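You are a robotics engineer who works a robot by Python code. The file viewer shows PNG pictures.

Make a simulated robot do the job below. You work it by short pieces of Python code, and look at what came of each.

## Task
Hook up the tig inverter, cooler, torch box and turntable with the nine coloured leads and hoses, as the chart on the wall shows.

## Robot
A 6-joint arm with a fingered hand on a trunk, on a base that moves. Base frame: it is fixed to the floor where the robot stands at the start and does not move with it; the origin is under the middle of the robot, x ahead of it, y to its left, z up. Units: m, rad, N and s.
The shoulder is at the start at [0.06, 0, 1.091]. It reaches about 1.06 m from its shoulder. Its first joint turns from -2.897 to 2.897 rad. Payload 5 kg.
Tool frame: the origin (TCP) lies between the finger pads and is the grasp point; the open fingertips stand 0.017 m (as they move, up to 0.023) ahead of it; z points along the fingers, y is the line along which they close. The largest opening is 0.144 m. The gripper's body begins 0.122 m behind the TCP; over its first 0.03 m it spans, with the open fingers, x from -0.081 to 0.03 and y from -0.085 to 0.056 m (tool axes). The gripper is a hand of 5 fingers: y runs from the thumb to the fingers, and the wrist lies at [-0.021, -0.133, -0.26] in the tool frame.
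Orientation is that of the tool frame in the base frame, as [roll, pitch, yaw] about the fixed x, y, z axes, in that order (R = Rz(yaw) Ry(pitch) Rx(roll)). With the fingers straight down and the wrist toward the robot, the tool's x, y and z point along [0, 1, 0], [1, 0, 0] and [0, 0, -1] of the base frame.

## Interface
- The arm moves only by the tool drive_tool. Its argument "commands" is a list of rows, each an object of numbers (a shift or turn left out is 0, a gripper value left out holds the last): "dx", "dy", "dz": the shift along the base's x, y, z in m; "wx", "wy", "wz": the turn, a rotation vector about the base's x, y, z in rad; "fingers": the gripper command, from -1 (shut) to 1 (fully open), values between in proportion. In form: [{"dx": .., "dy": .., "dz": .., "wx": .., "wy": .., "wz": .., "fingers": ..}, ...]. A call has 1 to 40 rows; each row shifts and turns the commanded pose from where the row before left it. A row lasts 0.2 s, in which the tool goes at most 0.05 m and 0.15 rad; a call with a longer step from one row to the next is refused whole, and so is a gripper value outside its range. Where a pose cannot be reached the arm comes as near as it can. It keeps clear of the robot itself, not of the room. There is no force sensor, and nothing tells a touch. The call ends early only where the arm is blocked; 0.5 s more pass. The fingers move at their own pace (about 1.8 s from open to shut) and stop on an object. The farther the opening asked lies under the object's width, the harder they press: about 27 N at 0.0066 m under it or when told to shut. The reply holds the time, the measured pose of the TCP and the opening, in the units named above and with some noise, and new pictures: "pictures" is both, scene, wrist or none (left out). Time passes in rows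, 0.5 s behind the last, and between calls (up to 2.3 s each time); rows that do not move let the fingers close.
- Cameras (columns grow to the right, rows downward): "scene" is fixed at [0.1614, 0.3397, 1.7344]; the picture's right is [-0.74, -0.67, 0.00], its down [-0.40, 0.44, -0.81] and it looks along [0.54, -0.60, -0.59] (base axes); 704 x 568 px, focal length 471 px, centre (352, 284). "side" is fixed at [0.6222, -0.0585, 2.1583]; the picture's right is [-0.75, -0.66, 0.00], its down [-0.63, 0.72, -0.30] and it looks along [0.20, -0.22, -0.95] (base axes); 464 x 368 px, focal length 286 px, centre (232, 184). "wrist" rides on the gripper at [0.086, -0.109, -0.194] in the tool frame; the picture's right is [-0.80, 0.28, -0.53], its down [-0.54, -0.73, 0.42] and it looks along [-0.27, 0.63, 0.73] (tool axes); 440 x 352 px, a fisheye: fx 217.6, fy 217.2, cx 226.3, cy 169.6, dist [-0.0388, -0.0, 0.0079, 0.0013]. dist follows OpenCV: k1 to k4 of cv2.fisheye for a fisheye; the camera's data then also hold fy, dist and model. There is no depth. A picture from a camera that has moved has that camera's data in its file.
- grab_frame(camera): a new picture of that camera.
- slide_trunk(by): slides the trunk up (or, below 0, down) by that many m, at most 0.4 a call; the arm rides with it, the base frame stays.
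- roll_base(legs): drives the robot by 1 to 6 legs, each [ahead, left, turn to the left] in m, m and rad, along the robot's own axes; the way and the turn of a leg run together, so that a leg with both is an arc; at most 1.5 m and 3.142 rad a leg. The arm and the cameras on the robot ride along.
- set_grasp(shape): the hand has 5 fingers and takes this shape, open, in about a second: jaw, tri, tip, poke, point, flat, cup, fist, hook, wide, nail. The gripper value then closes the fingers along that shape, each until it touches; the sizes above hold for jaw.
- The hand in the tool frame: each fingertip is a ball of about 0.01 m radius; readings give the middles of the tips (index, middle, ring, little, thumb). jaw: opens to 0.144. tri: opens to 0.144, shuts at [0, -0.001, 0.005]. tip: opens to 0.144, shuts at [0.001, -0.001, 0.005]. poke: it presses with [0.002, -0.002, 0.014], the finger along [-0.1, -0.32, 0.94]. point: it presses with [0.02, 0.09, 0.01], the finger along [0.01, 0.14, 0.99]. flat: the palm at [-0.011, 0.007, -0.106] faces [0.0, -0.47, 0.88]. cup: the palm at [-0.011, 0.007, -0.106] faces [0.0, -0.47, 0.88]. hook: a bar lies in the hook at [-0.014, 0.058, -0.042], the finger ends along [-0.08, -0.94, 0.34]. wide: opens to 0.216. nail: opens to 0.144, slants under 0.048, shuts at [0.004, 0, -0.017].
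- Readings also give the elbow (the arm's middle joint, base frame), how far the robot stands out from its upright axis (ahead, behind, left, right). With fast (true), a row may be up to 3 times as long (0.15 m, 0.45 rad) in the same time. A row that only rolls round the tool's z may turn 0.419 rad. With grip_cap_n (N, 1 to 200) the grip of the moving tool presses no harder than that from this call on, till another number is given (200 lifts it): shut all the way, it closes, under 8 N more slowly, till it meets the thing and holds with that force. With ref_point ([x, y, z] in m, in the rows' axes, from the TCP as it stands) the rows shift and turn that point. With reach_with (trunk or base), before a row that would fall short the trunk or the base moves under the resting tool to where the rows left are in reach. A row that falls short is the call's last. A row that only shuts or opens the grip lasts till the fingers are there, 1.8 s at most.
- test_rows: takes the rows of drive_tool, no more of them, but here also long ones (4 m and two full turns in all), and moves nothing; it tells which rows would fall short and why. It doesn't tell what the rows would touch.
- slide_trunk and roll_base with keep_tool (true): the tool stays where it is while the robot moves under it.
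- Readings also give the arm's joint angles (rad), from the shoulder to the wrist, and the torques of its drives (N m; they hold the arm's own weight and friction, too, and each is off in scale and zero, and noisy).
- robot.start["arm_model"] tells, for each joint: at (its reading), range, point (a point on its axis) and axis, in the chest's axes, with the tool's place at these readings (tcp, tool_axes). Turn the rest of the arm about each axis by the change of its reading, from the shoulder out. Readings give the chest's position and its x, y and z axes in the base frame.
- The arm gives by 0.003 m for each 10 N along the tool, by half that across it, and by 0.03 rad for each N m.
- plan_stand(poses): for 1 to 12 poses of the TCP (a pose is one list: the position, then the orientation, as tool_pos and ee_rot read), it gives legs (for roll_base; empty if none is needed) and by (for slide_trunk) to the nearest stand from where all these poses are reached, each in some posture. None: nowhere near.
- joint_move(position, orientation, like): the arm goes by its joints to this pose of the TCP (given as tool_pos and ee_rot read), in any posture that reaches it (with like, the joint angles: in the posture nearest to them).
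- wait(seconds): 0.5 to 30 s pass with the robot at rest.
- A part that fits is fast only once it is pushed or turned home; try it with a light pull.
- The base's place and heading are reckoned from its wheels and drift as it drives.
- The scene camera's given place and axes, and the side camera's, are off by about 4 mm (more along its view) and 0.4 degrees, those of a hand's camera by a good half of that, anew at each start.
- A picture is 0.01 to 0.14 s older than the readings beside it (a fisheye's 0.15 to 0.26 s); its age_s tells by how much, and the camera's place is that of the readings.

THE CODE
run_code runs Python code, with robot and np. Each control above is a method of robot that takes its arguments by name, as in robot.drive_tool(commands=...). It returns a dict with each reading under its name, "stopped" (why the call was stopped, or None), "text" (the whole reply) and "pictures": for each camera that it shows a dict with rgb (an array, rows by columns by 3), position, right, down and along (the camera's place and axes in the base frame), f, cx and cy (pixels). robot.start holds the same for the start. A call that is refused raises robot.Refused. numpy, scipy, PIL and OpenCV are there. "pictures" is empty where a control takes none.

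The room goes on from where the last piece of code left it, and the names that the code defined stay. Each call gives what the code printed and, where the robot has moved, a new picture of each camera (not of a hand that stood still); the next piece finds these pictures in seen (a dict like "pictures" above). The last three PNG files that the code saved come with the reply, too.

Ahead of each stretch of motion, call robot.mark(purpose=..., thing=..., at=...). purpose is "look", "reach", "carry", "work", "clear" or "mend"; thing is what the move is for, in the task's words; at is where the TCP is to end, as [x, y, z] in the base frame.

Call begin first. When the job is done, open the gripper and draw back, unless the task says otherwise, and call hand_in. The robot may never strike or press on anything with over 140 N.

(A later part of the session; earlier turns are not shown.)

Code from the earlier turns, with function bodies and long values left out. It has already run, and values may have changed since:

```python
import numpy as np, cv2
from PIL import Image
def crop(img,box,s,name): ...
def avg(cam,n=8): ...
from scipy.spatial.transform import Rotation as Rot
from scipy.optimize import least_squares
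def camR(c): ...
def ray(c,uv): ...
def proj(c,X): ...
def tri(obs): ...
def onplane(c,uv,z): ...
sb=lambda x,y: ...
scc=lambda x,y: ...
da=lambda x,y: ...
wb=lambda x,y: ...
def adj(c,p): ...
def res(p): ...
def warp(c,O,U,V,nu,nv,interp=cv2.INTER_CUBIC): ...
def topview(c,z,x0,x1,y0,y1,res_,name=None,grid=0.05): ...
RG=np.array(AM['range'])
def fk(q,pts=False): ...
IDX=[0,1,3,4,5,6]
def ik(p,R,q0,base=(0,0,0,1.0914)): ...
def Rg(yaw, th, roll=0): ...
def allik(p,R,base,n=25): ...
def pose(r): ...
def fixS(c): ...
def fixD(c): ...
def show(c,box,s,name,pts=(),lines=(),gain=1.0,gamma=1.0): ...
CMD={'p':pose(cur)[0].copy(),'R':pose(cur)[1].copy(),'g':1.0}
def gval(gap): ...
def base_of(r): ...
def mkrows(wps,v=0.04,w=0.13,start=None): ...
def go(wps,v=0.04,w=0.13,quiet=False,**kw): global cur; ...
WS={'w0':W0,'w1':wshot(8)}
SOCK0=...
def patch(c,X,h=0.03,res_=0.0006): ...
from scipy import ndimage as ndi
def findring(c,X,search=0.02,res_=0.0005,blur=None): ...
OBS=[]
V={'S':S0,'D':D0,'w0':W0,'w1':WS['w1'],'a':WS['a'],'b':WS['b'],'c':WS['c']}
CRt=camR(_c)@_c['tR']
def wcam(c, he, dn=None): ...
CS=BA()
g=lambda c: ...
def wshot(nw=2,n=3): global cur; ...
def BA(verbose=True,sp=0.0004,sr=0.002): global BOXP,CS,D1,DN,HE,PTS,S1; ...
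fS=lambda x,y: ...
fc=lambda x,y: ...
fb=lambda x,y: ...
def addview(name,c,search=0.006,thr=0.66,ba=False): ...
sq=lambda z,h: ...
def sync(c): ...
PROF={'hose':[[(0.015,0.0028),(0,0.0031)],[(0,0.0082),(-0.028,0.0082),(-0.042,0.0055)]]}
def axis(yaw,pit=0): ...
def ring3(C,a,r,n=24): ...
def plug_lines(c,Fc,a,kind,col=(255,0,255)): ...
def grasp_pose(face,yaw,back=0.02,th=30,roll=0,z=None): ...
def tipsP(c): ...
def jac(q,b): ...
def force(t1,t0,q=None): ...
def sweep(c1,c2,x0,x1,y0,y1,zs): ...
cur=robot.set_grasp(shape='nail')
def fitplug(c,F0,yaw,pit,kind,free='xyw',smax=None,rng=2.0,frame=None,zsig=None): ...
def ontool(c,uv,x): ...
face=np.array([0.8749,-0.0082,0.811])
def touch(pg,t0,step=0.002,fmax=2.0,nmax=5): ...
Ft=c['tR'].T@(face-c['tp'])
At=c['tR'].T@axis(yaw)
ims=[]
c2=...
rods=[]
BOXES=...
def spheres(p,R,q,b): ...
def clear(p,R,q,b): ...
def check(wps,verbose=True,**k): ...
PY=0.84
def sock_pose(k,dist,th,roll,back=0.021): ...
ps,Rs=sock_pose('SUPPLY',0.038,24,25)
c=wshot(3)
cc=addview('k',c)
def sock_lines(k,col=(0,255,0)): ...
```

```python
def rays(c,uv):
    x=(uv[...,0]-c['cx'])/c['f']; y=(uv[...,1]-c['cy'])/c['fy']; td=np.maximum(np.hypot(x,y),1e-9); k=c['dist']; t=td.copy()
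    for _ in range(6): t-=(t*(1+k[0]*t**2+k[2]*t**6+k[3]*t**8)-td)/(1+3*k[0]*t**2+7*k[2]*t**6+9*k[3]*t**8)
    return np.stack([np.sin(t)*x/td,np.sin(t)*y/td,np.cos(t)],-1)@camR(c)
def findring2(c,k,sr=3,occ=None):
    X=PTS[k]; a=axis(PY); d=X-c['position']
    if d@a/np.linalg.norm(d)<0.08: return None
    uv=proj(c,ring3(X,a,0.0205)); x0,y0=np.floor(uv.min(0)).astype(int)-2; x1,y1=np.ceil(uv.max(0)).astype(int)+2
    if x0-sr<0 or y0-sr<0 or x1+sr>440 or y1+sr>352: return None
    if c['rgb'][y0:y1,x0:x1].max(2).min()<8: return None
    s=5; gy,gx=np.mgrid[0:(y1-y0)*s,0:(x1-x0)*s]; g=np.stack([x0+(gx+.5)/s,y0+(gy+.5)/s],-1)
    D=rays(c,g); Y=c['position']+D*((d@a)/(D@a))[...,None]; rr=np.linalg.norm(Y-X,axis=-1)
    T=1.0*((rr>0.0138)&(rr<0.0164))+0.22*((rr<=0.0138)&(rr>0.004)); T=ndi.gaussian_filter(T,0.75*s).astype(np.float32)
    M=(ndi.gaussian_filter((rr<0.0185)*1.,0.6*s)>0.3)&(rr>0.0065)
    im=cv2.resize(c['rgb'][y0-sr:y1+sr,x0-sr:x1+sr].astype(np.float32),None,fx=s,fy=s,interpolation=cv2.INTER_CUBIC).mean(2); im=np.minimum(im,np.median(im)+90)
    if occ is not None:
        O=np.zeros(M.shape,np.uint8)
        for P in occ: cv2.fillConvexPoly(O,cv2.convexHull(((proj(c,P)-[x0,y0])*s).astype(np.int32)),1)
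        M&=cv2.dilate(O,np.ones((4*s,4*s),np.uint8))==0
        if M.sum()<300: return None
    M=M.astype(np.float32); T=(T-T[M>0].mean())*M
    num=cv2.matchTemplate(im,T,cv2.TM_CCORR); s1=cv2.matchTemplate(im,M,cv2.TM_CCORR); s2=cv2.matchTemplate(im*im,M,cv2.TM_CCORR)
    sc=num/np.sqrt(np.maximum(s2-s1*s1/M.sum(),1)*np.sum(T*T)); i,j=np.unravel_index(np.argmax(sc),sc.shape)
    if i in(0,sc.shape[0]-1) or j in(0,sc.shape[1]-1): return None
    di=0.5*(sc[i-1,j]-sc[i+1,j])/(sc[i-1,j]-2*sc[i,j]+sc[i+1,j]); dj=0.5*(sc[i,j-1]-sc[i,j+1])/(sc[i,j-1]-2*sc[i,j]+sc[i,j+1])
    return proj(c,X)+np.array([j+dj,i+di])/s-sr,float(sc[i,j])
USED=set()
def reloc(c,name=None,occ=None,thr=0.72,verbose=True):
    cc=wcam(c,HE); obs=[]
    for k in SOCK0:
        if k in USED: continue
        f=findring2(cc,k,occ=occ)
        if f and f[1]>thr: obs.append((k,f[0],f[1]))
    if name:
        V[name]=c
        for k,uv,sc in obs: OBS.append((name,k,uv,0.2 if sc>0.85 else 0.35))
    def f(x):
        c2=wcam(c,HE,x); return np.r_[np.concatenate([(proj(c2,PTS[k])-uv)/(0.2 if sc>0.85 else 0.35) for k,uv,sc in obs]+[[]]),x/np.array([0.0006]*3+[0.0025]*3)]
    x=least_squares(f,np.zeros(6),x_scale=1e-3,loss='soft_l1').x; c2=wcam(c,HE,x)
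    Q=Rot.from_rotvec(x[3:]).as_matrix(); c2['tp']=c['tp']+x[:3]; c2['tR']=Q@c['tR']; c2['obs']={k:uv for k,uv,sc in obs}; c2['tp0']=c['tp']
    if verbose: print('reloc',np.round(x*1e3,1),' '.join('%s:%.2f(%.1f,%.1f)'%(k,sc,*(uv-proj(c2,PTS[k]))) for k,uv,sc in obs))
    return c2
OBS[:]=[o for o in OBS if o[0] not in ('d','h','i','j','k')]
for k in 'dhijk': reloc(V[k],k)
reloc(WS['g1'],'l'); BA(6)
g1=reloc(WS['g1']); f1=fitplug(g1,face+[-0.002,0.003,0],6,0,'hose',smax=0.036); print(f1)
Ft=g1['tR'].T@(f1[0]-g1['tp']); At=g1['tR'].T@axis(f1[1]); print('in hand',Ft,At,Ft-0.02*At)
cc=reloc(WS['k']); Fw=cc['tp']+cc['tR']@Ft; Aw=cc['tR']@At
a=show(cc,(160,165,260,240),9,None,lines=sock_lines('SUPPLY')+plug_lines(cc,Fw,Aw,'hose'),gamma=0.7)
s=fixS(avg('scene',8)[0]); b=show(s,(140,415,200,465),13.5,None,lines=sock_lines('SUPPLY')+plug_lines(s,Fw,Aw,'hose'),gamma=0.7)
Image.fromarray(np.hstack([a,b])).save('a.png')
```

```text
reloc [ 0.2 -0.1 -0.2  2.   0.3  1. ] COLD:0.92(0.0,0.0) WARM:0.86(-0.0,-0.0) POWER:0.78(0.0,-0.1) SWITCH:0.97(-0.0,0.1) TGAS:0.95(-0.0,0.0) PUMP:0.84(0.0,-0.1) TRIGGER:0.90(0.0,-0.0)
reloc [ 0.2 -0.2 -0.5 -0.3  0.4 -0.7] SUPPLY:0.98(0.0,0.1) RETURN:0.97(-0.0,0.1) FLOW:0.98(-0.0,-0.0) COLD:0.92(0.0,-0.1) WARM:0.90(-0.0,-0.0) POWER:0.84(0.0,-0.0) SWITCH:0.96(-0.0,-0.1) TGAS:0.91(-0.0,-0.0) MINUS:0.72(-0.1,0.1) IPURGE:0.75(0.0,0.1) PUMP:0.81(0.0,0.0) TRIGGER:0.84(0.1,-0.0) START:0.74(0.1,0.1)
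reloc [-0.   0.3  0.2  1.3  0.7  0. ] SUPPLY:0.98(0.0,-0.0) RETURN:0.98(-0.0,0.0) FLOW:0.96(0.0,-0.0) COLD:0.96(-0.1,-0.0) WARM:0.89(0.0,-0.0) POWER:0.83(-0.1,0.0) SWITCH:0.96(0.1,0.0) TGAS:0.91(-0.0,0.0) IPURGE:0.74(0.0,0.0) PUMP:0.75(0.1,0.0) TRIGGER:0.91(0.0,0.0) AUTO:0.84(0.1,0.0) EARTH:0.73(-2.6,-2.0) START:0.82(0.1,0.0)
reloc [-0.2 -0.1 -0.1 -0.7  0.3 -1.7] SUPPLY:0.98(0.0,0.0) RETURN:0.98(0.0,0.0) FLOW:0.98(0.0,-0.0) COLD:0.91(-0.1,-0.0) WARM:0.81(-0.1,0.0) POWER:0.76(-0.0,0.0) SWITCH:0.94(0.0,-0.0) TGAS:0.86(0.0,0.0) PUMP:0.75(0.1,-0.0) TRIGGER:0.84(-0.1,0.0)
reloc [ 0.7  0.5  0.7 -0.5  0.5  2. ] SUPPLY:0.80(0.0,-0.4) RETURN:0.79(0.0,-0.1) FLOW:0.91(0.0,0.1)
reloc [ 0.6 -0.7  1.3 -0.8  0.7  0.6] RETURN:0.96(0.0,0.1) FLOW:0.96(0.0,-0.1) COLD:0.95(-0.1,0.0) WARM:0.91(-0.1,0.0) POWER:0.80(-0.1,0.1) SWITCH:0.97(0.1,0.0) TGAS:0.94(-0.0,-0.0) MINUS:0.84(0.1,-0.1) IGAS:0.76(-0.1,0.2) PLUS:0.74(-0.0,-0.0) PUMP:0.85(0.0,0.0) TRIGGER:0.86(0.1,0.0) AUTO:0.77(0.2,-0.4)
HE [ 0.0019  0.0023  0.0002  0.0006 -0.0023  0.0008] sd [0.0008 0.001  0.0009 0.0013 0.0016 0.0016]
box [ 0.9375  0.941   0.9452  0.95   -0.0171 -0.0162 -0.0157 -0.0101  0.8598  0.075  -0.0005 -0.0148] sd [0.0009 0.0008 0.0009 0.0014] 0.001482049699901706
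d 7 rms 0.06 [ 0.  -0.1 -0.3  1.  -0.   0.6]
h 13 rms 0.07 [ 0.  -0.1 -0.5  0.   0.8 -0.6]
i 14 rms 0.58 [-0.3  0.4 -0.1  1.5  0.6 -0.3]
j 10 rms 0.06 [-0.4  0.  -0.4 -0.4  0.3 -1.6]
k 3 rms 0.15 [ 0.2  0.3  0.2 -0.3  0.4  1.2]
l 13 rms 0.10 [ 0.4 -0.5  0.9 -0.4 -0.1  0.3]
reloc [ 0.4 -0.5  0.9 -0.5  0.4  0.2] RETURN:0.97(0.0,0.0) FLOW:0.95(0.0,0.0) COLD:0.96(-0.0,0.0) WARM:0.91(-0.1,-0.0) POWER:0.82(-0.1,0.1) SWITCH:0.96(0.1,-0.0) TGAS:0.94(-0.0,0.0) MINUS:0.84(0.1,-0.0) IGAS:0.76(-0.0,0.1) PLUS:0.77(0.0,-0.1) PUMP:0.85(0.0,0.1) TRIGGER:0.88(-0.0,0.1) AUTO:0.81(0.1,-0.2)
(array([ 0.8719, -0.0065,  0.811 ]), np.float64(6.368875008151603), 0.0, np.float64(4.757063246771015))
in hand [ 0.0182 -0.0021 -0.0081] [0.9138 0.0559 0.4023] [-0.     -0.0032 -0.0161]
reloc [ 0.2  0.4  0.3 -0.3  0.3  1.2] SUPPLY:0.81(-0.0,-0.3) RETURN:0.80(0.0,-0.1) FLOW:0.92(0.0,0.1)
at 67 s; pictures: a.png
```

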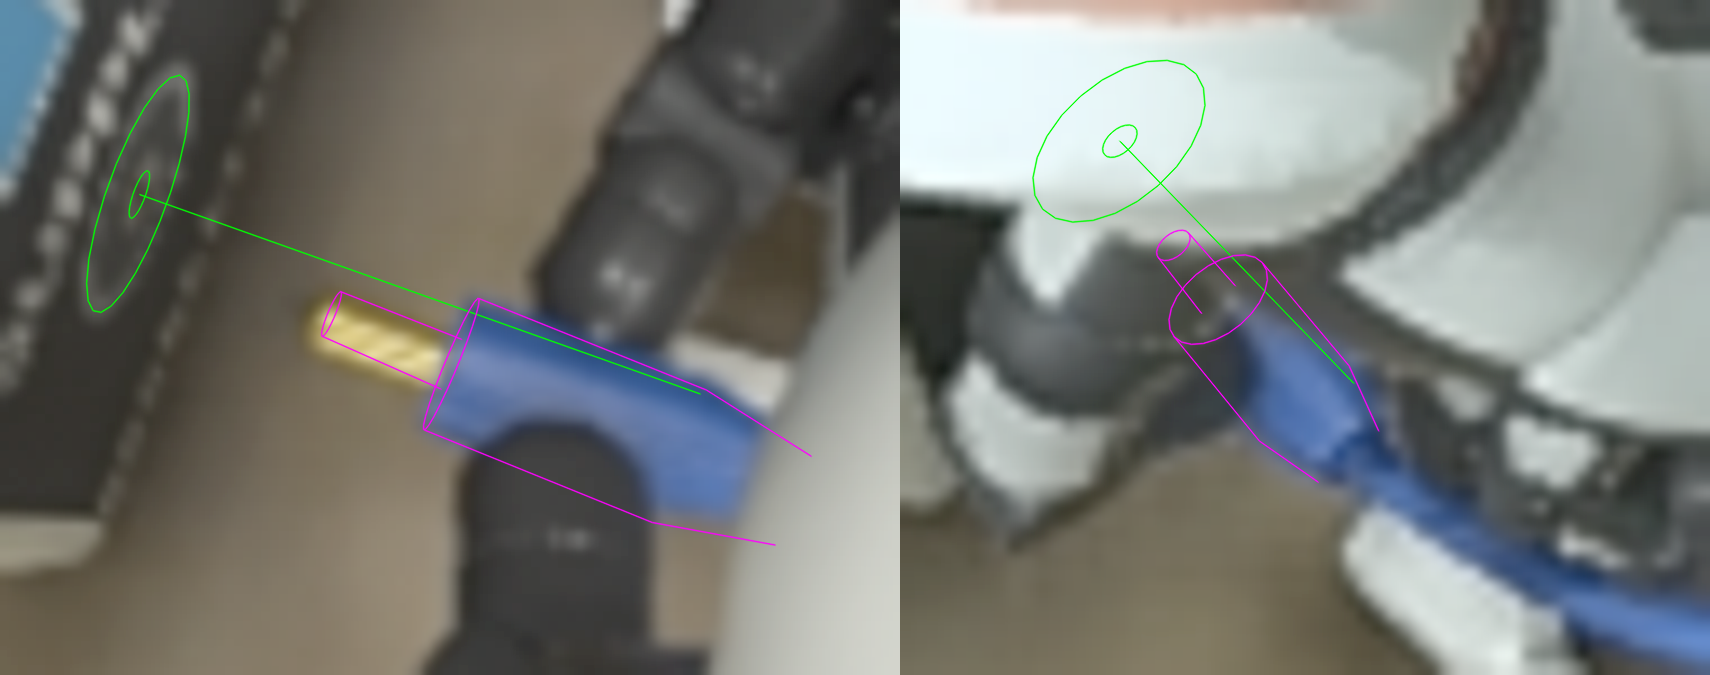

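```python
OBS[:]=[o for o in OBS if not(o[0]=='i' and o[1]=='EARTH')]
HOLD={}
def Hframe(cc): return cc['tp'],cc['tR']@Rg(0,HOLD['th']).T
def camH(cc):
    p,R=Hframe(cc); d=dict(cc); d['position']=R.T@(cc['position']-p); d['right'],d['down'],d['along']=camR(cc)@R; return d
def sethold(cc,Fw,yaw,pit,th,kind):
    HOLD.update(th=th,kind=kind); p,R=Hframe(cc); a=R.T@axis(yaw,pit)
    HOLD.update(F=R.T@(Fw-p),yaw=np.degrees(np.arctan2(a[1],a[0])),pit=np.degrees(np.arcsin(a[2])))
def plugW(cc):
    p,R=Hframe(cc); return p+R@HOLD['F'],R@axis(HOLD['yaw'],HOLD['pit'])
def refit(cc,free='xyw',smax=0.036,rng=2.0,pivot=0.02):
    # pivot the search about the grip point so yaw changes are decoupled
    F_,w,p_,s=fitplug(camH(cc),HOLD['F'],HOLD['yaw'],HOLD['pit'],HOLD['kind'],free,smax,rng)
    HOLD.update(F=F_,yaw=w,pit=p_); g=F_-axis(w,p_)*0.02
    print('hold face',np.round(F_*1e3,1),'yaw %.1f pit %.1f'%(w,p_),'grip',np.round(g*1e3,1),'score %.2f'%s)
def PINL(): return PROF[HOLD['kind']][0][0][0]
def err(cc,k):
    Fw,Aw=plugW(cc); T=Fw+Aw*PINL(); a=axis(PY); l=np.array([-a[1],a[0],0]); e=T-PTS[k]
    out=np.array([e@a,e@l,e[2]])*1e3
    print(k,'tip depth %.1f left %.1f up %.1f mm'%tuple(out),'| yaw %.1f pit %.1f'%(np.degrees(np.arctan2(Aw[1],Aw[0]))-PY,np.degrees(np.arcsin(Aw[2]))),'| face gap %.1f'%(-(Fw-PTS[k])@a*1e3))
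    return out
def aim(k,depth,roll,off=(0,0),dyaw=0,dpit=0):
    # true tool pose that puts the pin tip at this depth in socket k
    a=axis(PY); l=np.array([-a[1],a[0],0])
    Rp_=Rot.from_euler('ZY',[HOLD['yaw'],-HOLD['pit']],degrees=True).as_matrix()
    RH=Rot.from_euler('ZYX',[PY+dyaw,-dpit,roll],degrees=True).as_matrix()@Rp_.T
    T=HOLD['F']+axis(HOLD['yaw'],HOLD['pit'])*PINL()
    return PTS[k]+a*depth+l*off[0]+[0,0,off[1]]-RH@T, RH@Rg(0,HOLD['th'])
def rel(cc,p,R):
    # commanded pose that takes the true pose cc to (p,R)
    return CMD['p']+(p-cc['tp']), R@cc['tR'].T@CMD['R']
def occ(cc):
    Fw,Aw=plugW(cc); return [np.vstack([ring3(Fw+Aw*s,Aw,r) for s,r in part]) for part in PROF[HOLD['kind']]]
def look(k=None,nw=2,name=None,fit='xyw',img='a.png',box=(160,160,260,245),s=8,gamma=0.7,gain=1.0):
    c=wshot(nw); cc=reloc(c,name,occ=occ(wcam(c,HE)),verbose=False); print('rings',len(cc['obs']),'corr',np.round((cc['tp']-cc['tp0'])*1e3,1),'gap',c['gap'],end=' ')
    if fit: refit(cc,fit)
    if k: err(cc,k)
    cc['tq']=np.array(cur['joint torques'])
    cc['im']=show(cc,box,s,img,lines=(sock_lines(k) if k else [])+plug_lines(cc,*plugW(cc),HOLD['kind']),gamma=gamma,gain=gain)
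    return cc
f1=fitplug(g1,np.array([0.8717,-0.0072,0.8098]),6,0,'hose',smax=0.036)
sethold(g1,f1[0],f1[1],0,24,'hose'); print(HOLD)
refit(cc); err(cc,'SUPPLY')
go([rel(cc,*aim('SUPPLY',-0.005,25))+(None,0.01)])
cc=look('SUPPLY',name='m')
```

```text
{'th': 24, 'kind': 'hose', 'F': array([0.0135, 0.0014, 0.0136]), 'yaw': np.float64(-3.0915213746054744), 'pit': np.float64(0.24137217411425813)}
hold face [14.1  2.1 13.6] yaw 1.8 pit 0.2 grip [-5.9  1.5 13.5] score 5.00
SUPPLY tip depth -26.2 left 7.3 up 1.8 mm | yaw 1.4 pit 1.0 | face gap 41.2
t68.3 tcp [0.9033 0.1485 0.8461] err mm [-0.5  2.1  1.5] rot [-0.   0.   0.1] gap 0.0086 q [-0.62  0.94  1.1  -0.79  1.21  2.33]
rings 1 corr [ 0.1  0.1 -0. ] gap 0.0086 hold face [13.8  2.8 13.6] yaw 2.2 pit 0.2 grip [-6.2  2.  13.5] score 4.55
SUPPLY tip depth -4.6 left -0.5 up 0.0 mm | yaw 0.3 pit 0.3 | face gap 19.6
at 69 s; pictures: scene, wrist, side, a.png
```

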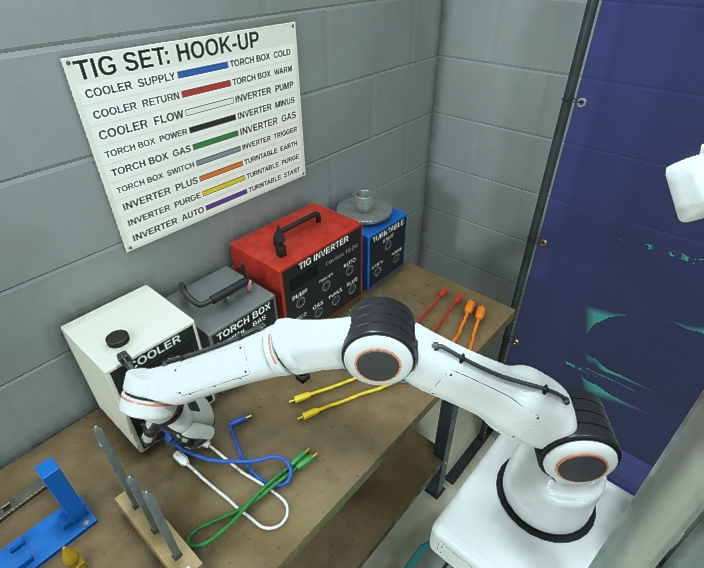

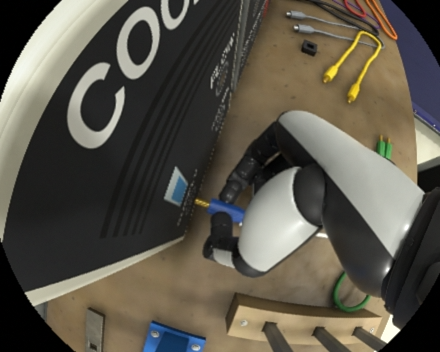

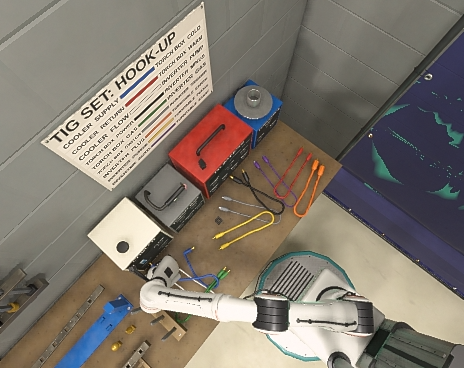

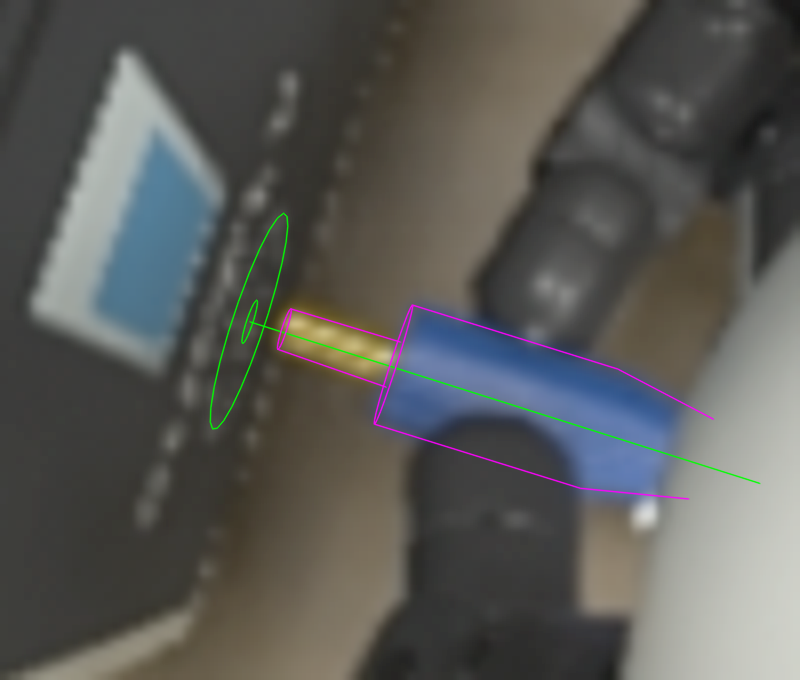

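```python
robot.mark(purpose='work',thing='blue hose plug into cooler SUPPLY',at=aim('SUPPLY',0.015,25)[0].tolist())
t0=cc['tq']; A=axis(PY)
go([(CMD['p']+A*0.003+[0,0.0004,0],None,None)],quiet=True); print(force(cur['joint torques'],t0)); t1=cur['joint torques']
go([(CMD['p']+A*0.006,None,None,0.003)],quiet=True); print(force(cur['joint torques'],t1))
cc=look('SUPPLY',fit=None); print(force(cc['tq'],t1))
```

```text
[ 0.3  0.7 -1. ]
[-0.3  0.8 -0.7]
rings 1 corr [ 0.3  0.7 -0.3] gap 0.0083 SUPPLY tip depth 5.8 left -1.2 up -0.6 mm | yaw 0.5 pit 0.3 | face gap 9.2
[-2.6  0.1  0.1]
at 72 s; pictures: scene, wrist, side, a.png
```

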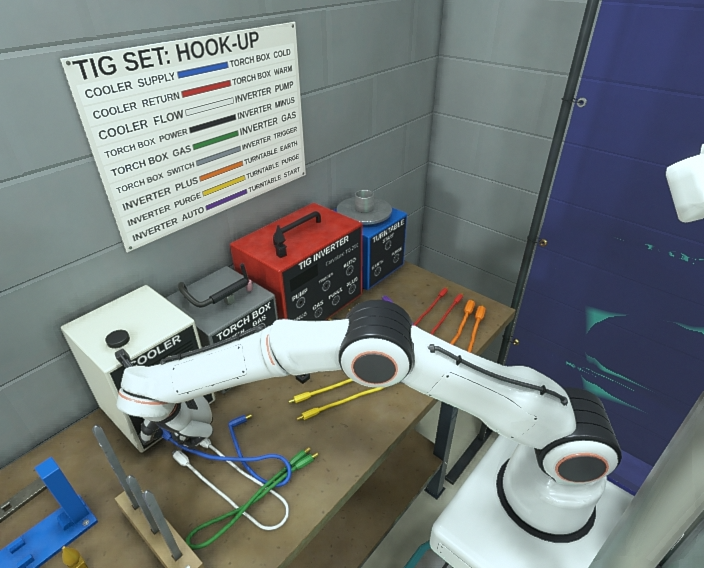

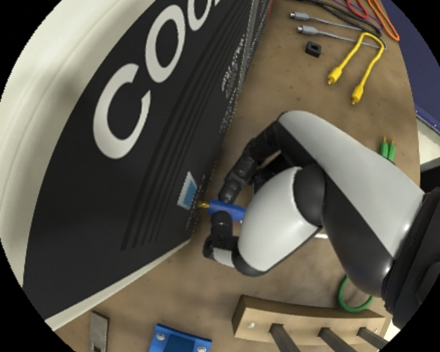

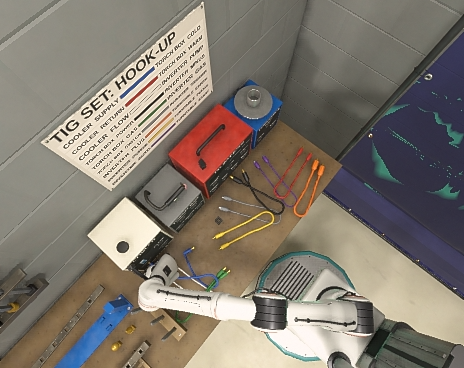

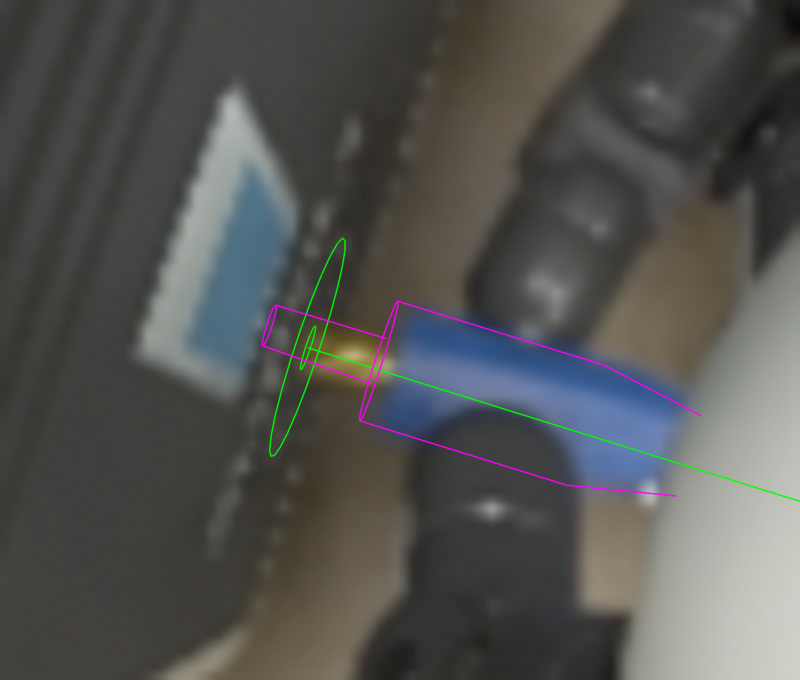

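```python
L=[];RR=[]
for k,c in V.items():
    if 'tp' in c: 
        x=c['tR'].T@(c['position']-c['tp']); L.append(x); RR.append(camR(c)@c['tR']); print(k,x,np.round(Rot.from_matrix(RR[-1]@CRt.T).as_rotvec()*1e3,1))
print(np.mean(L,0))
for i in range(3):
    r=robot.wait(seconds=0.5); c=robot.grab_frame(camera='wrist')['pictures']['wrist']; p,R=pose(r); print(r['tool_pos'],r['ee_rot'],c['position'],R.T@(c['position']-p),r['joint torques'])
cur=r
```

```text
w1 [ 0.0871 -0.1094 -0.1929] [0.7 1.1 4. ]
a [ 0.0874 -0.1063 -0.1947] [-0.6  1.3  4.5]
b [ 0.0861 -0.1076 -0.1933] [0.8 0.8 0.4]
c [ 0.0867 -0.1081 -0.194 ] [0. 0. 0.]
d [ 0.0861 -0.1089 -0.1946] [-1.6  2.1  3.7]
h [ 0.0864 -0.1096 -0.1954] [-1.4  2.6  3.2]
i [ 0.0863 -0.1077 -0.1941] [-1.4  4.4  1.4]
j [ 0.0866 -0.1082 -0.1944] [-1.   2.5  5.1]
k [ 0.0874 -0.108  -0.1938] [-0.8  1.5  2.5]
l [ 0.086  -0.108  -0.1924] [0.6 3.5 1.4]
m [ 0.087  -0.1096 -0.1955] [-1.6  2.9  2.6]
[ 0.0867 -0.1083 -0.1941]
[0.9129, 0.1474, 0.846] [-2.675, -0.364, -0.196] [0.9148 0.1567 1.085 ] [ 0.0851 -0.1089 -0.1952] [1.55, -42.38, 1.29, -14.4, -1.72, -0.95, -0.15]
[0.9129, 0.1474, 0.846] [-2.675, -0.364, -0.196] [0.9148 0.1567 1.085 ] [ 0.0851 -0.1089 -0.1952] [1.66, -42.2, 1.01, -14.44, -1.8, -0.94, -0.15]
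[0.9129, 0.1474, 0.846] [-2.675, -0.364, -0.196] [0.9148 0.1567 1.085 ] [ 0.0851 -0.1089 -0.1952] [1.72, -42.28, 1.4, -14.76, -1.82, -0.97, -0.19]
at 74 s; pictures: scene, wrist, side
```

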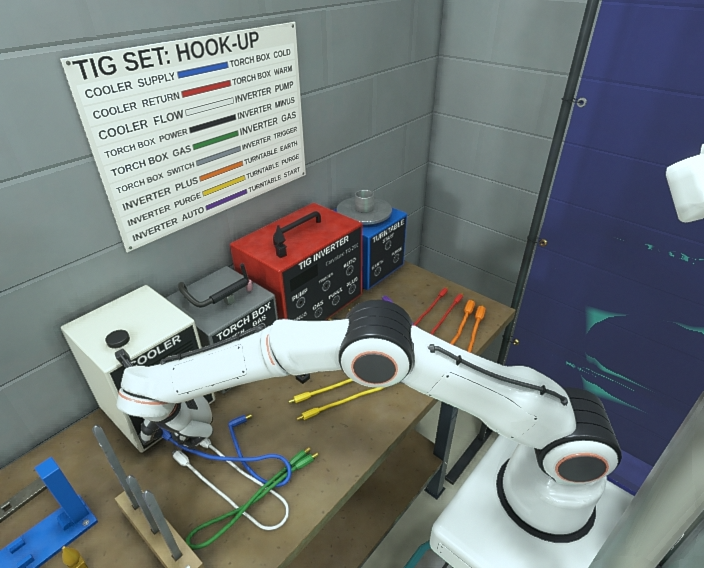

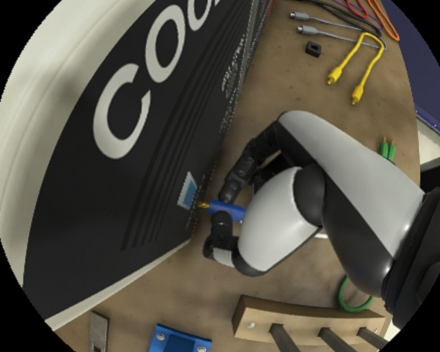

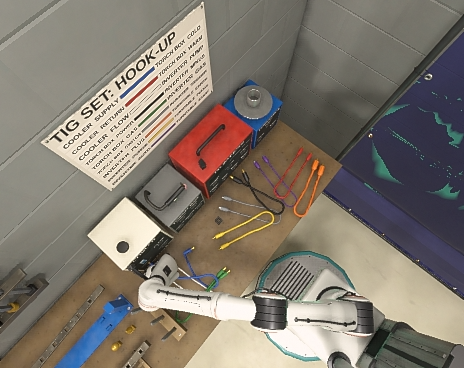

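```python
CPt=np.mean(L,0); CRt=Rot.from_matrix(RR).mean().as_matrix()
def fuse(d):
    if d.get('fused') or 'tp' not in d: return d
    Rc=CRt.T@camR(d); Rc=Rc.T; pc=d['position']-Rc@CPt
    R=Rot.from_matrix([Rc,d['tR']]).mean().as_matrix(); p=0.4*pc+0.6*d['tp']
    d['tp'],d['tR']=p,R; d['position']=p+R@CPt; d['right'],d['down'],d['along']=CRt@R.T; d['fused']=True; return d
for d in list(V.values())+list(WS.values()): fuse(d)
def wshot(nw=1,n=5):
    global cur
    for i in range(nw): cur=robot.wait(seconds=0.5)
    ps=[robot.grab_frame(camera='wrist')['pictures']['wrist'] for _ in range(n)]
    d=dict(ps[-1]); d['rgb']=np.clip(np.mean([p['rgb'].astype(float) for p in ps],0),0,255).round().astype(np.uint8)
    d['tips']=np.array(cur['fingertips']); d['gap']=cur['finger_gap']; d['time']=cur['time']; d['tp'],d['tR']=pose(cur); d['q']=np.array(cur['joint angles']); d['cmd']=(CMD['p'].copy(),CMD['R'].copy()); d['tq']=np.array(cur['joint torques'])
    return fuse(d)
BA(7,sp=0.0005,sr=0.0013)
g1=reloc(WS['g1'],verbose=False); f1=fitplug(g1,np.array([0.8717,-0.0072,0.8098]),6,0,'hose',smax=0.036); sethold(g1,f1[0],f1[1],0,24,'hose'); print(HOLD)
for k in 'km': c_=reloc(V[k],verbose=False); refit(c_); err(c_,'SUPPLY')
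cc=look('SUPPLY',nw=0,img=None)
for i in range(3):
    go([(CMD['p']+A*0.003,None,None)],quiet=True); print(force(cur['joint torques'],t1),np.array(cur['fingertips'])[[0,4]].tolist())
cc=look('SUPPLY',nw=1); print(force(cc['tq'],t1))
```

```text
HE [ 0.0024  0.0016 -0.0005  0.0003 -0.0012  0.0019] sd [0.0009 0.001  0.0009 0.0012 0.0015 0.0016]
box [ 0.9369  0.9407  0.9453  0.95   -0.0181 -0.0175 -0.0169 -0.0174  0.8614  0.0749 -0.0004 -0.0175] sd [0.0009 0.0008 0.0009 0.0014] 0.0015244779603427
d 7 rms 0.05 [ 0.1  0.1 -0.2  0.2  0.1  0.6]
h 13 rms 0.06 [-0.2  0.3 -0.2 -0.6  0.  -0.4]
i 13 rms 0.04 [-0.   0.   0.   1.2 -0.  -0.1]
j 10 rms 0.06 [-0.5 -0.2 -0.2 -0.6  0.2 -0.5]
k 3 rms 0.15 [ 0.3  0.3  0.3 -0.2  0.2  0.6]
l 13 rms 0.10 [ 0.4 -0.4  0.1  0.4  0.3  0.1]
m 1 rms 0.05 [-0.  -0.1  0.1  0.  -0.1 -0.1]
{'th': 24, 'kind': 'hose', 'F': array([0.0132, 0.0004, 0.0152]), 'yaw': np.float64(-2.8581539891377306), 'pit': np.float64(0.20275235502018674)}
hold face [13.2  2.7 15.2] yaw 1.8 pit 0.2 grip [-6.8  2.1 15.1] score 4.99
SUPPLY tip depth -26.1 left 7.2 up 2.0 mm | yaw 1.5 pit 1.0 | face gap 41.1
hold face [13.4  2.5 15.2] yaw 2.2 pit 0.2 grip [-6.6  1.7 15.1] score 4.55
SUPPLY tip depth -4.5 left -1.2 up 0.7 mm | yaw 0.3 pit 0.3 | face gap 19.5
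rings 0 corr [0. 0. 0.] gap 0.0083 hold face [12.2  3.5 15.2] yaw 7.0 pit 0.2 grip [-7.7  1.1 15.1] score 3.98
SUPPLY tip depth 3.7 left -0.5 up 0.8 mm | yaw 4.7 pit 2.3 | face gap 11.3
[-5.1  1.7  0. ] [[0.006, 0.0131, -0.0159], [0.0044, -0.017, -0.0177]]
[-6.7  0.8  1.8] [[0.006, 0.0131, -0.0159], [0.0044, -0.017, -0.0177]]
[-10.7   0.7   1.7] [[0.006, 0.0131, -0.0159], [0.0044, -0.017, -0.0177]]
rings 0 corr [0. 0. 0.] gap 0.0099 hold face [ 9.   3.5 15.2] yaw 7.7 pit 0.2 grip [-10.8   0.8  15.1] score 3.64
SUPPLY tip depth 5.1 left 1.8 up 0.2 mm | yaw 5.3 pit 2.6 | face gap 9.8
[-9.8  1.7  0.7]
at 76 s; pictures: scene, wrist, side, a.png
```

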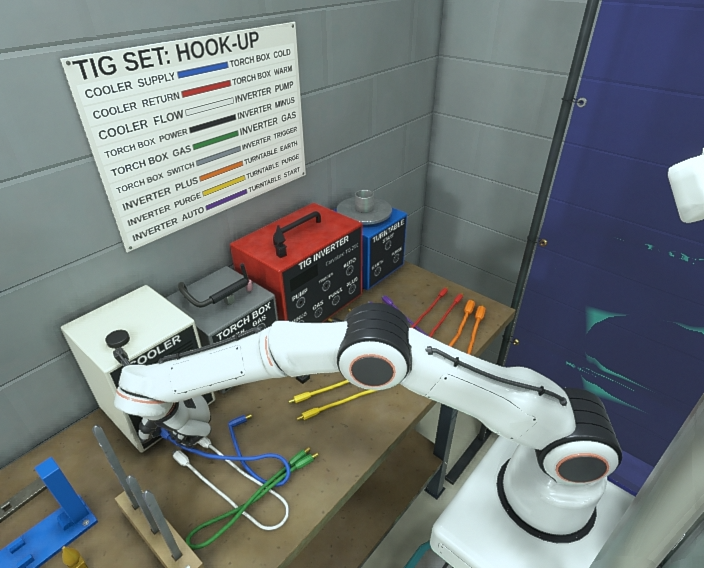

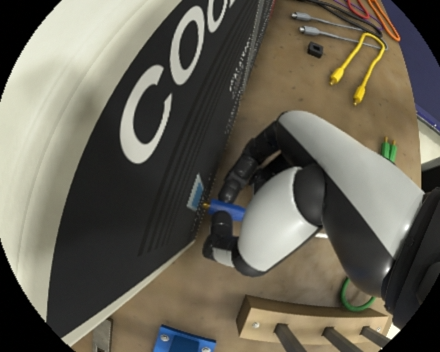

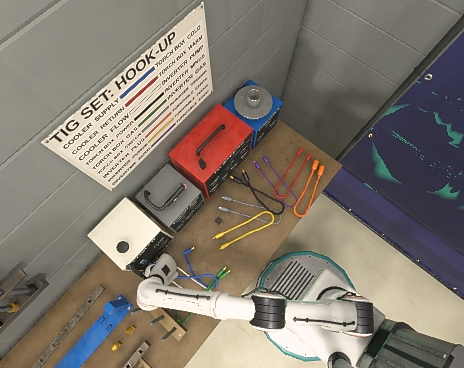

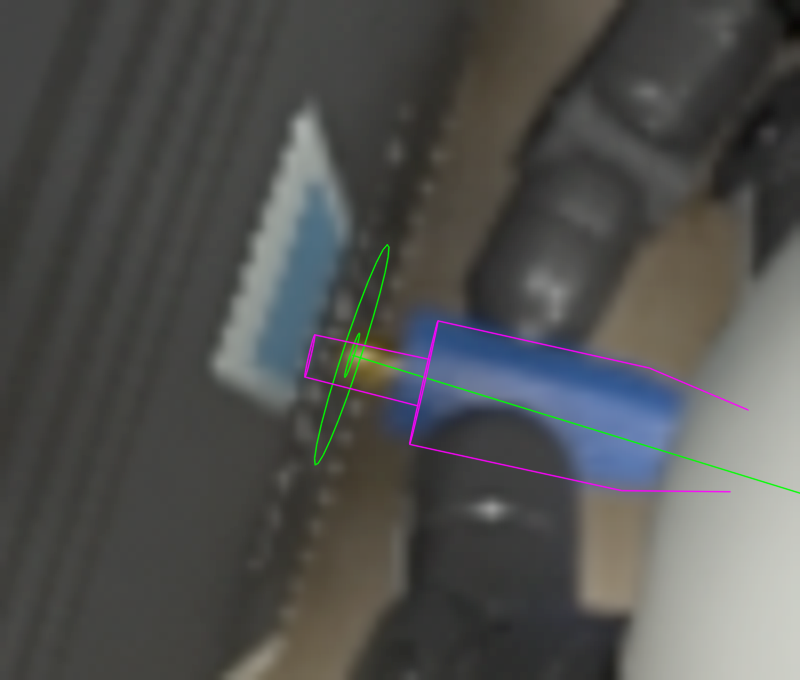

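```python
def wrench(t1,t0):
    J=jac(np.array(cur['joint angles']),None); d=(np.array(t1)-np.array(t0))[IDX]
    w=-np.linalg.solve(J.T,d); return np.round(w[:3],1),np.round(w[3:],2)
print(wrench(cc['tq'],t1))
HOLD.update(F=np.array([0.0134,0.0025,0.0152]),yaw=3.0); err(cc,'SUPPLY')
for i in range(3):
    go([(CMD['p']+A*0.003,None,None)],quiet=True); f=force(cur['joint torques'],t1); print(f,wrench(cur['joint torques'],t1),cur['tool_pos'])
    if f[0]<-20: break
cc=look('SUPPLY',nw=1,fit=None); print(force(cc['tq'],t1))
```

```text
(array([-5.2,  5.3,  1.4]), array([-1.14,  1.87, -0.83]))
SUPPLY tip depth 9.6 left -0.3 up -0.8 mm | yaw 1.0 pit 0.6 | face gap 5.4
[-14.1   0.1   1.9] (array([-13.7,   0.6,   1.8]), array([-0.06,  0.14, -0.19])) [0.9192, 0.1498, 0.8451]
[-12.1   0.5   2.7] (array([-11.3,   1.3,   2.6]), array([-0.11,  0.27, -0.3 ])) [0.9237, 0.1494, 0.8467]
[-15.1   1.1   1.2] (array([-10. ,   5.2,   1.8]), array([-1.36,  1.94, -0.98])) [0.9242, 0.1495, 0.8468]
rings 0 corr [0. 0. 0.] gap 0.0099 SUPPLY tip depth 16.8 left -0.6 up -0.4 mm | yaw 0.9 pit 0.7 | face gap -1.8
[-15.3   0.6   1.9]
at 79 s; pictures: scene, wrist, side, a.png
```

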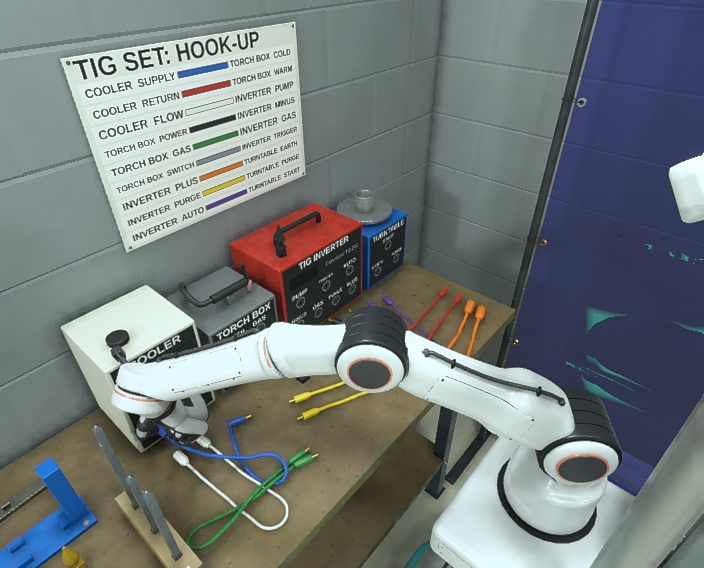

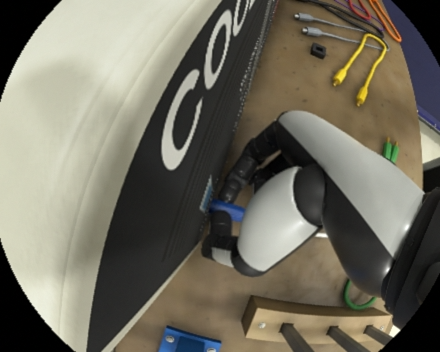

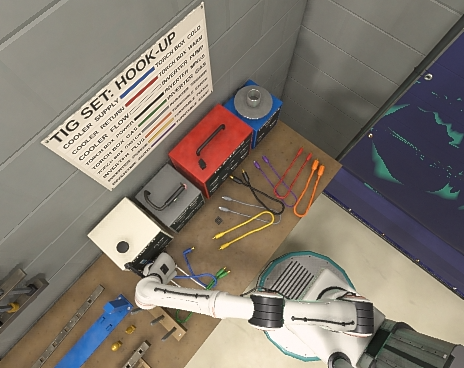

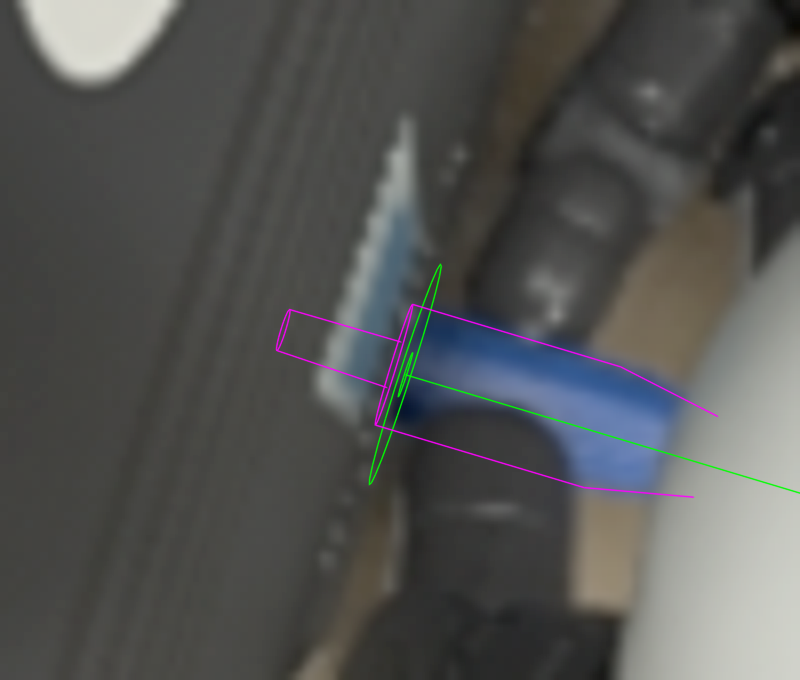

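```python
for d in (0.007,0.003):
    go([(CMD['p']-A*d,None,None,0.004)],quiet=True); print(force(cur['joint torques'],t1),cur['tool_pos'])
cc=look('SUPPLY',nw=1,fit=None); print(force(cc['tq'],t1))
```

```text
[-3.8  2.7  1.6] [0.9225, 0.1508, 0.8462]
[2.5 3.  1.9] [0.9211, 0.1498, 0.8465]
rings 0 corr [0. 0. 0.] gap 0.009 SUPPLY tip depth 13.9 left 0.0 up 0.3 mm | yaw 1.4 pit 0.7 | face gap 1.1
[3.2 3.  1.3]
at 80 s; pictures: scene, wrist, side, a.png
```

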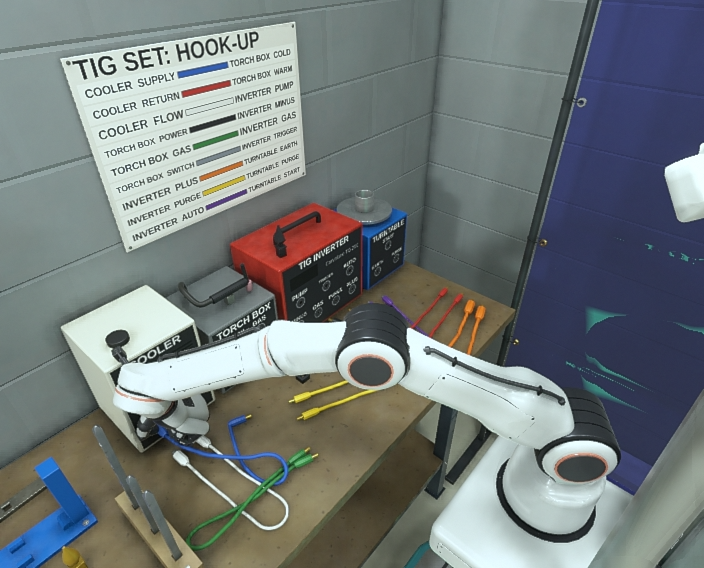

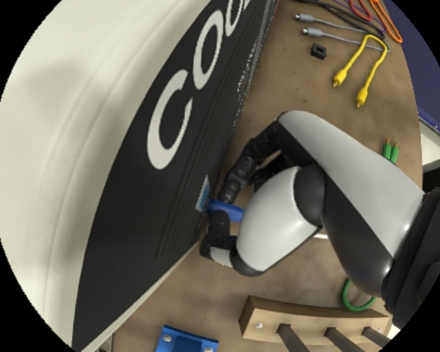

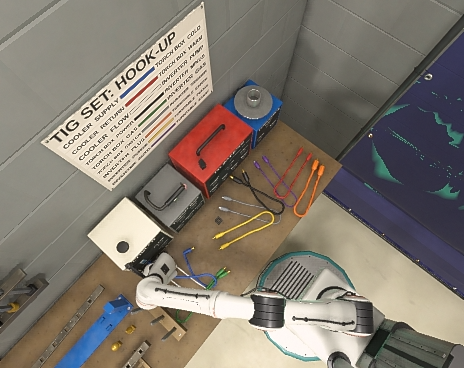

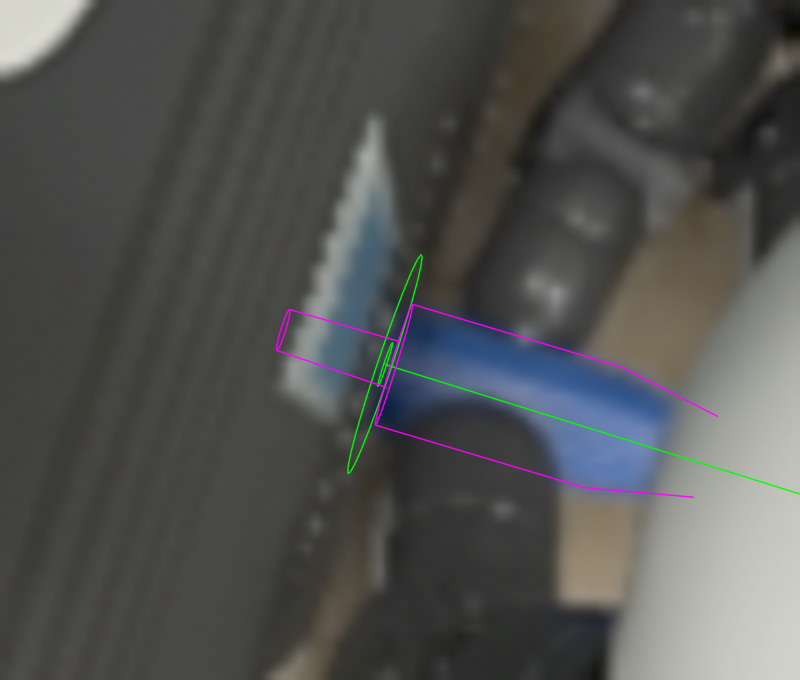

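```python
USED.add('SUPPLY'); PY=1.0; A=axis(PY)
robot.mark(purpose='clear',thing='blue hose plug in SUPPLY',at=[0.84,0.05,0.94])
go([(CMD['p']+A*0.002,None,None),(None,None,0.03)],quiet=True)
Rn=CMD['R']
path=[(CMD['p']-Rn[:,2]*0.04-A*0.005,None,None,0.02),((0.83,0.04,0.94),Rg(-10,24,15),0.03)]
if check(path): go(path)
c=wshot(); cc=reloc(c,'n')
def fixed():
    global SN,DNN
    SN=fixS(avg('scene',5)[0]); DNN=fixD(avg('side',5)[0])
fixed()
a=topview(cc,0.811,0.55,0.97,-0.15,0.25,0.0005,None); b=topview(SN,0.811,0.55,0.97,-0.15,0.25,0.0005,None)
Image.fromarray(np.hstack([a,b])).save('a.png')
```

```text
rows 7 ikerr 0.0000 jump 0.09 marg 0.59 qend [-0.63  0.61  1.46 -0.98  1.43  2.41] clear {'cam-cool': 19}
t83.9 tcp [0.8281 0.0425 0.9385] err mm [-1.9  2.5 -1.5] rot [ 0.2 -0.1  0.1] gap 0.0315 q [-0.63  0.61  1.47 -0.98  1.42  2.42]
reloc [-0.2 -0.4  0.1  0.3 -0.1  0.3] RETURN:0.82(-0.1,-0.2) FLOW:0.94(-0.0,0.0) POWER:0.75(0.1,0.0) SWITCH:0.78(-0.0,0.1) TGAS:0.76(0.0,0.2) TRIGGER:0.78(0.0,-0.2)
at 84 s; pictures: scene, wrist, side, a.png
```

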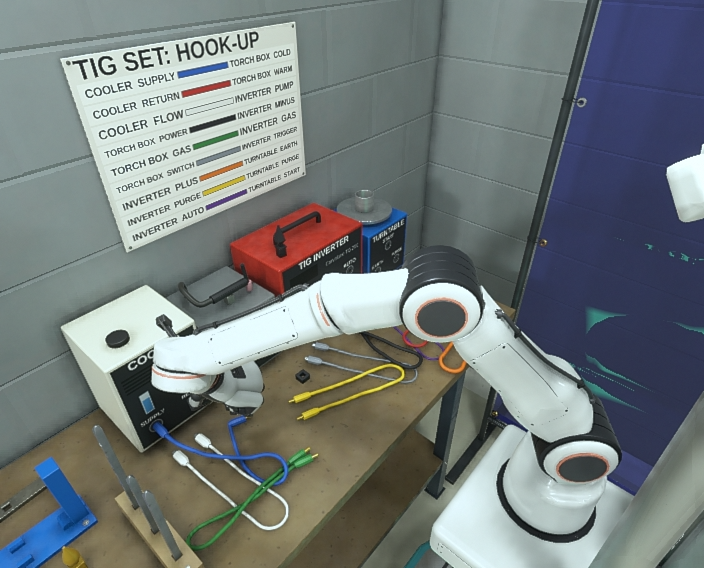

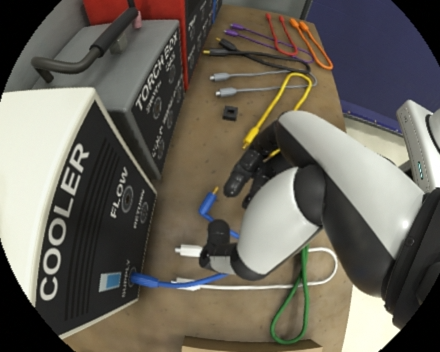

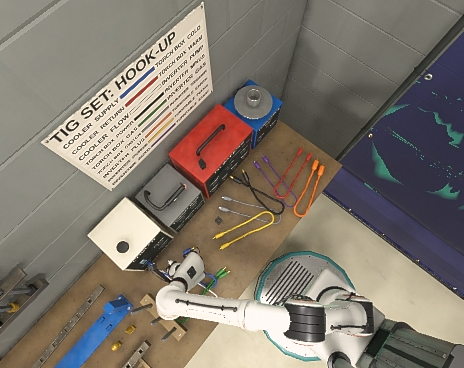

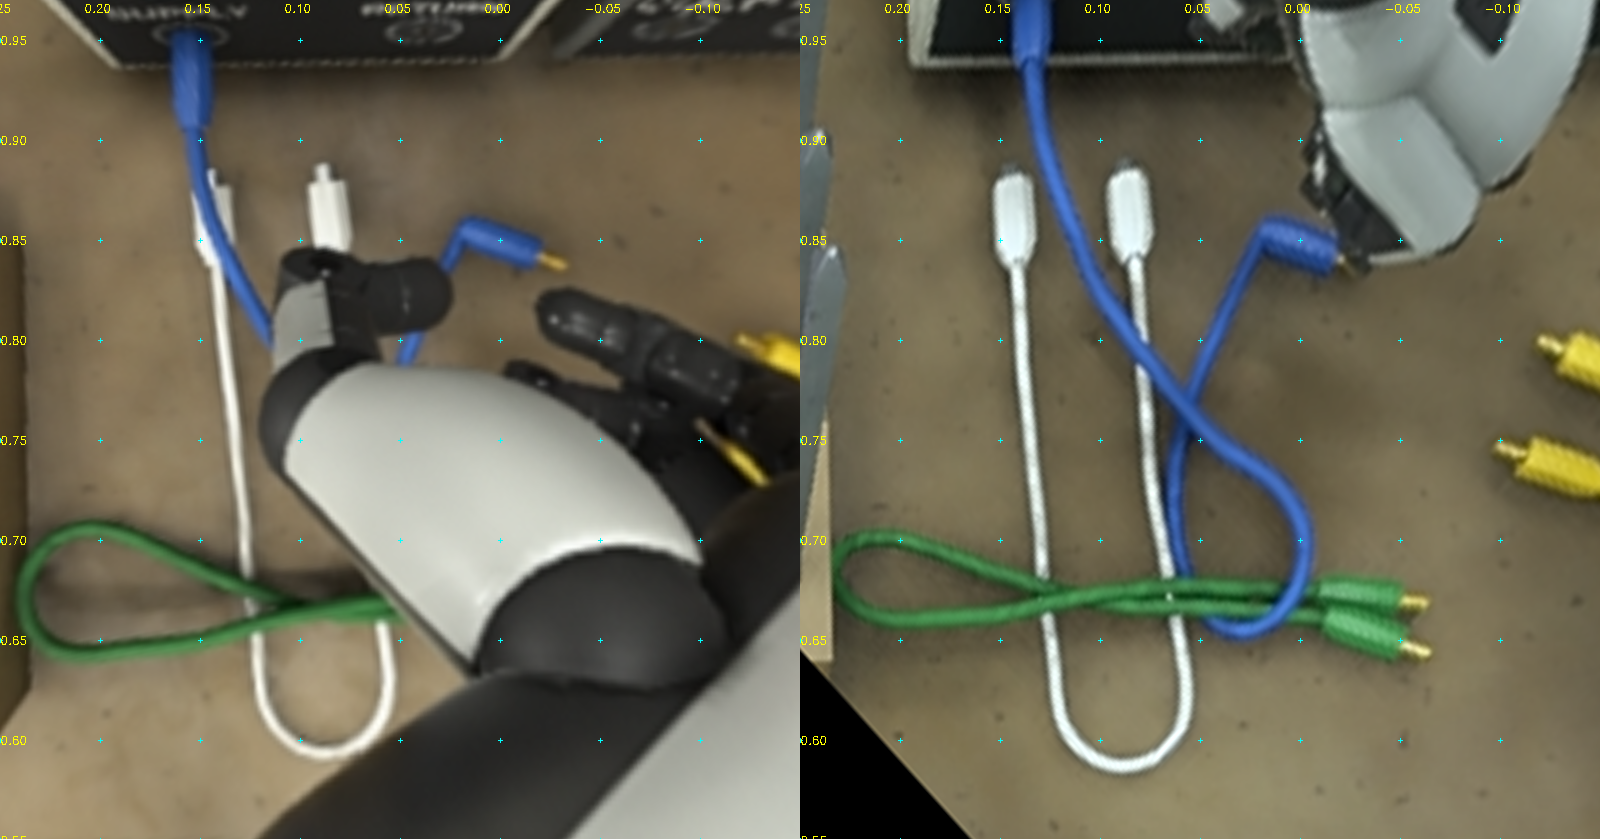

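```python
ZT=0.8025; ZH=0.8098
f=fitplug(cc,np.array([0.843,-0.019,ZH]),-108,0,'hose'); print(f)
face,yaw=f[0],f[1]
Pv=face-axis(yaw)*0.035
Rp=Rg(0,24,18); IDXT=np.array([0.003,0.031,-0.0165])
def fing(phi,gapx=0.018,z=ZT+0.0115):
    a=axis(phi); x=Pv+0.031*a+gapx*np.array([a[1],-a[0],0]); x[2]=z; return x-Rp@IDXT
path=[(fing(yaw,0.03,ZT+0.05),Rp,0.042),(fing(yaw,0.026),Rp,None,0.02)]+[(fing(p),Rp,None,0.01) for p in np.linspace(yaw+12,-5,7)]
check(path); print([np.round(p[0]+Rp@IDXT,3) for p in path])
show(cc,(170,165,260,240),8,'a.png',lines=plug_lines(cc,face,axis(yaw),'hose')+[([p[0]+Rp@IDXT for p in path[1:]],(255,255,0))],gamma=0.7)
```

```text
(array([ 0.8424, -0.0186,  0.8098]), np.float64(-111.31012945357301), 0.0, np.float64(5.210918331271327))
rows 13 ikerr 0.0000 jump 0.15 marg 0.39 qend [-0.52  0.83  1.45 -0.92  1.01  2.46] clear {}
[array([ 0.816, -0.004,  0.852]), array([ 0.82 , -0.005,  0.814]), array([ 0.832, -0.014,  0.814]), array([ 0.841, -0.019,  0.814]), array([ 0.85 , -0.022,  0.814]), array([ 0.86 , -0.022,  0.814]), array([ 0.869, -0.019,  0.814]), array([ 0.878, -0.014,  0.814]), array([ 0.884, -0.007,  0.814])]
at 84 s; pictures: a.png
```

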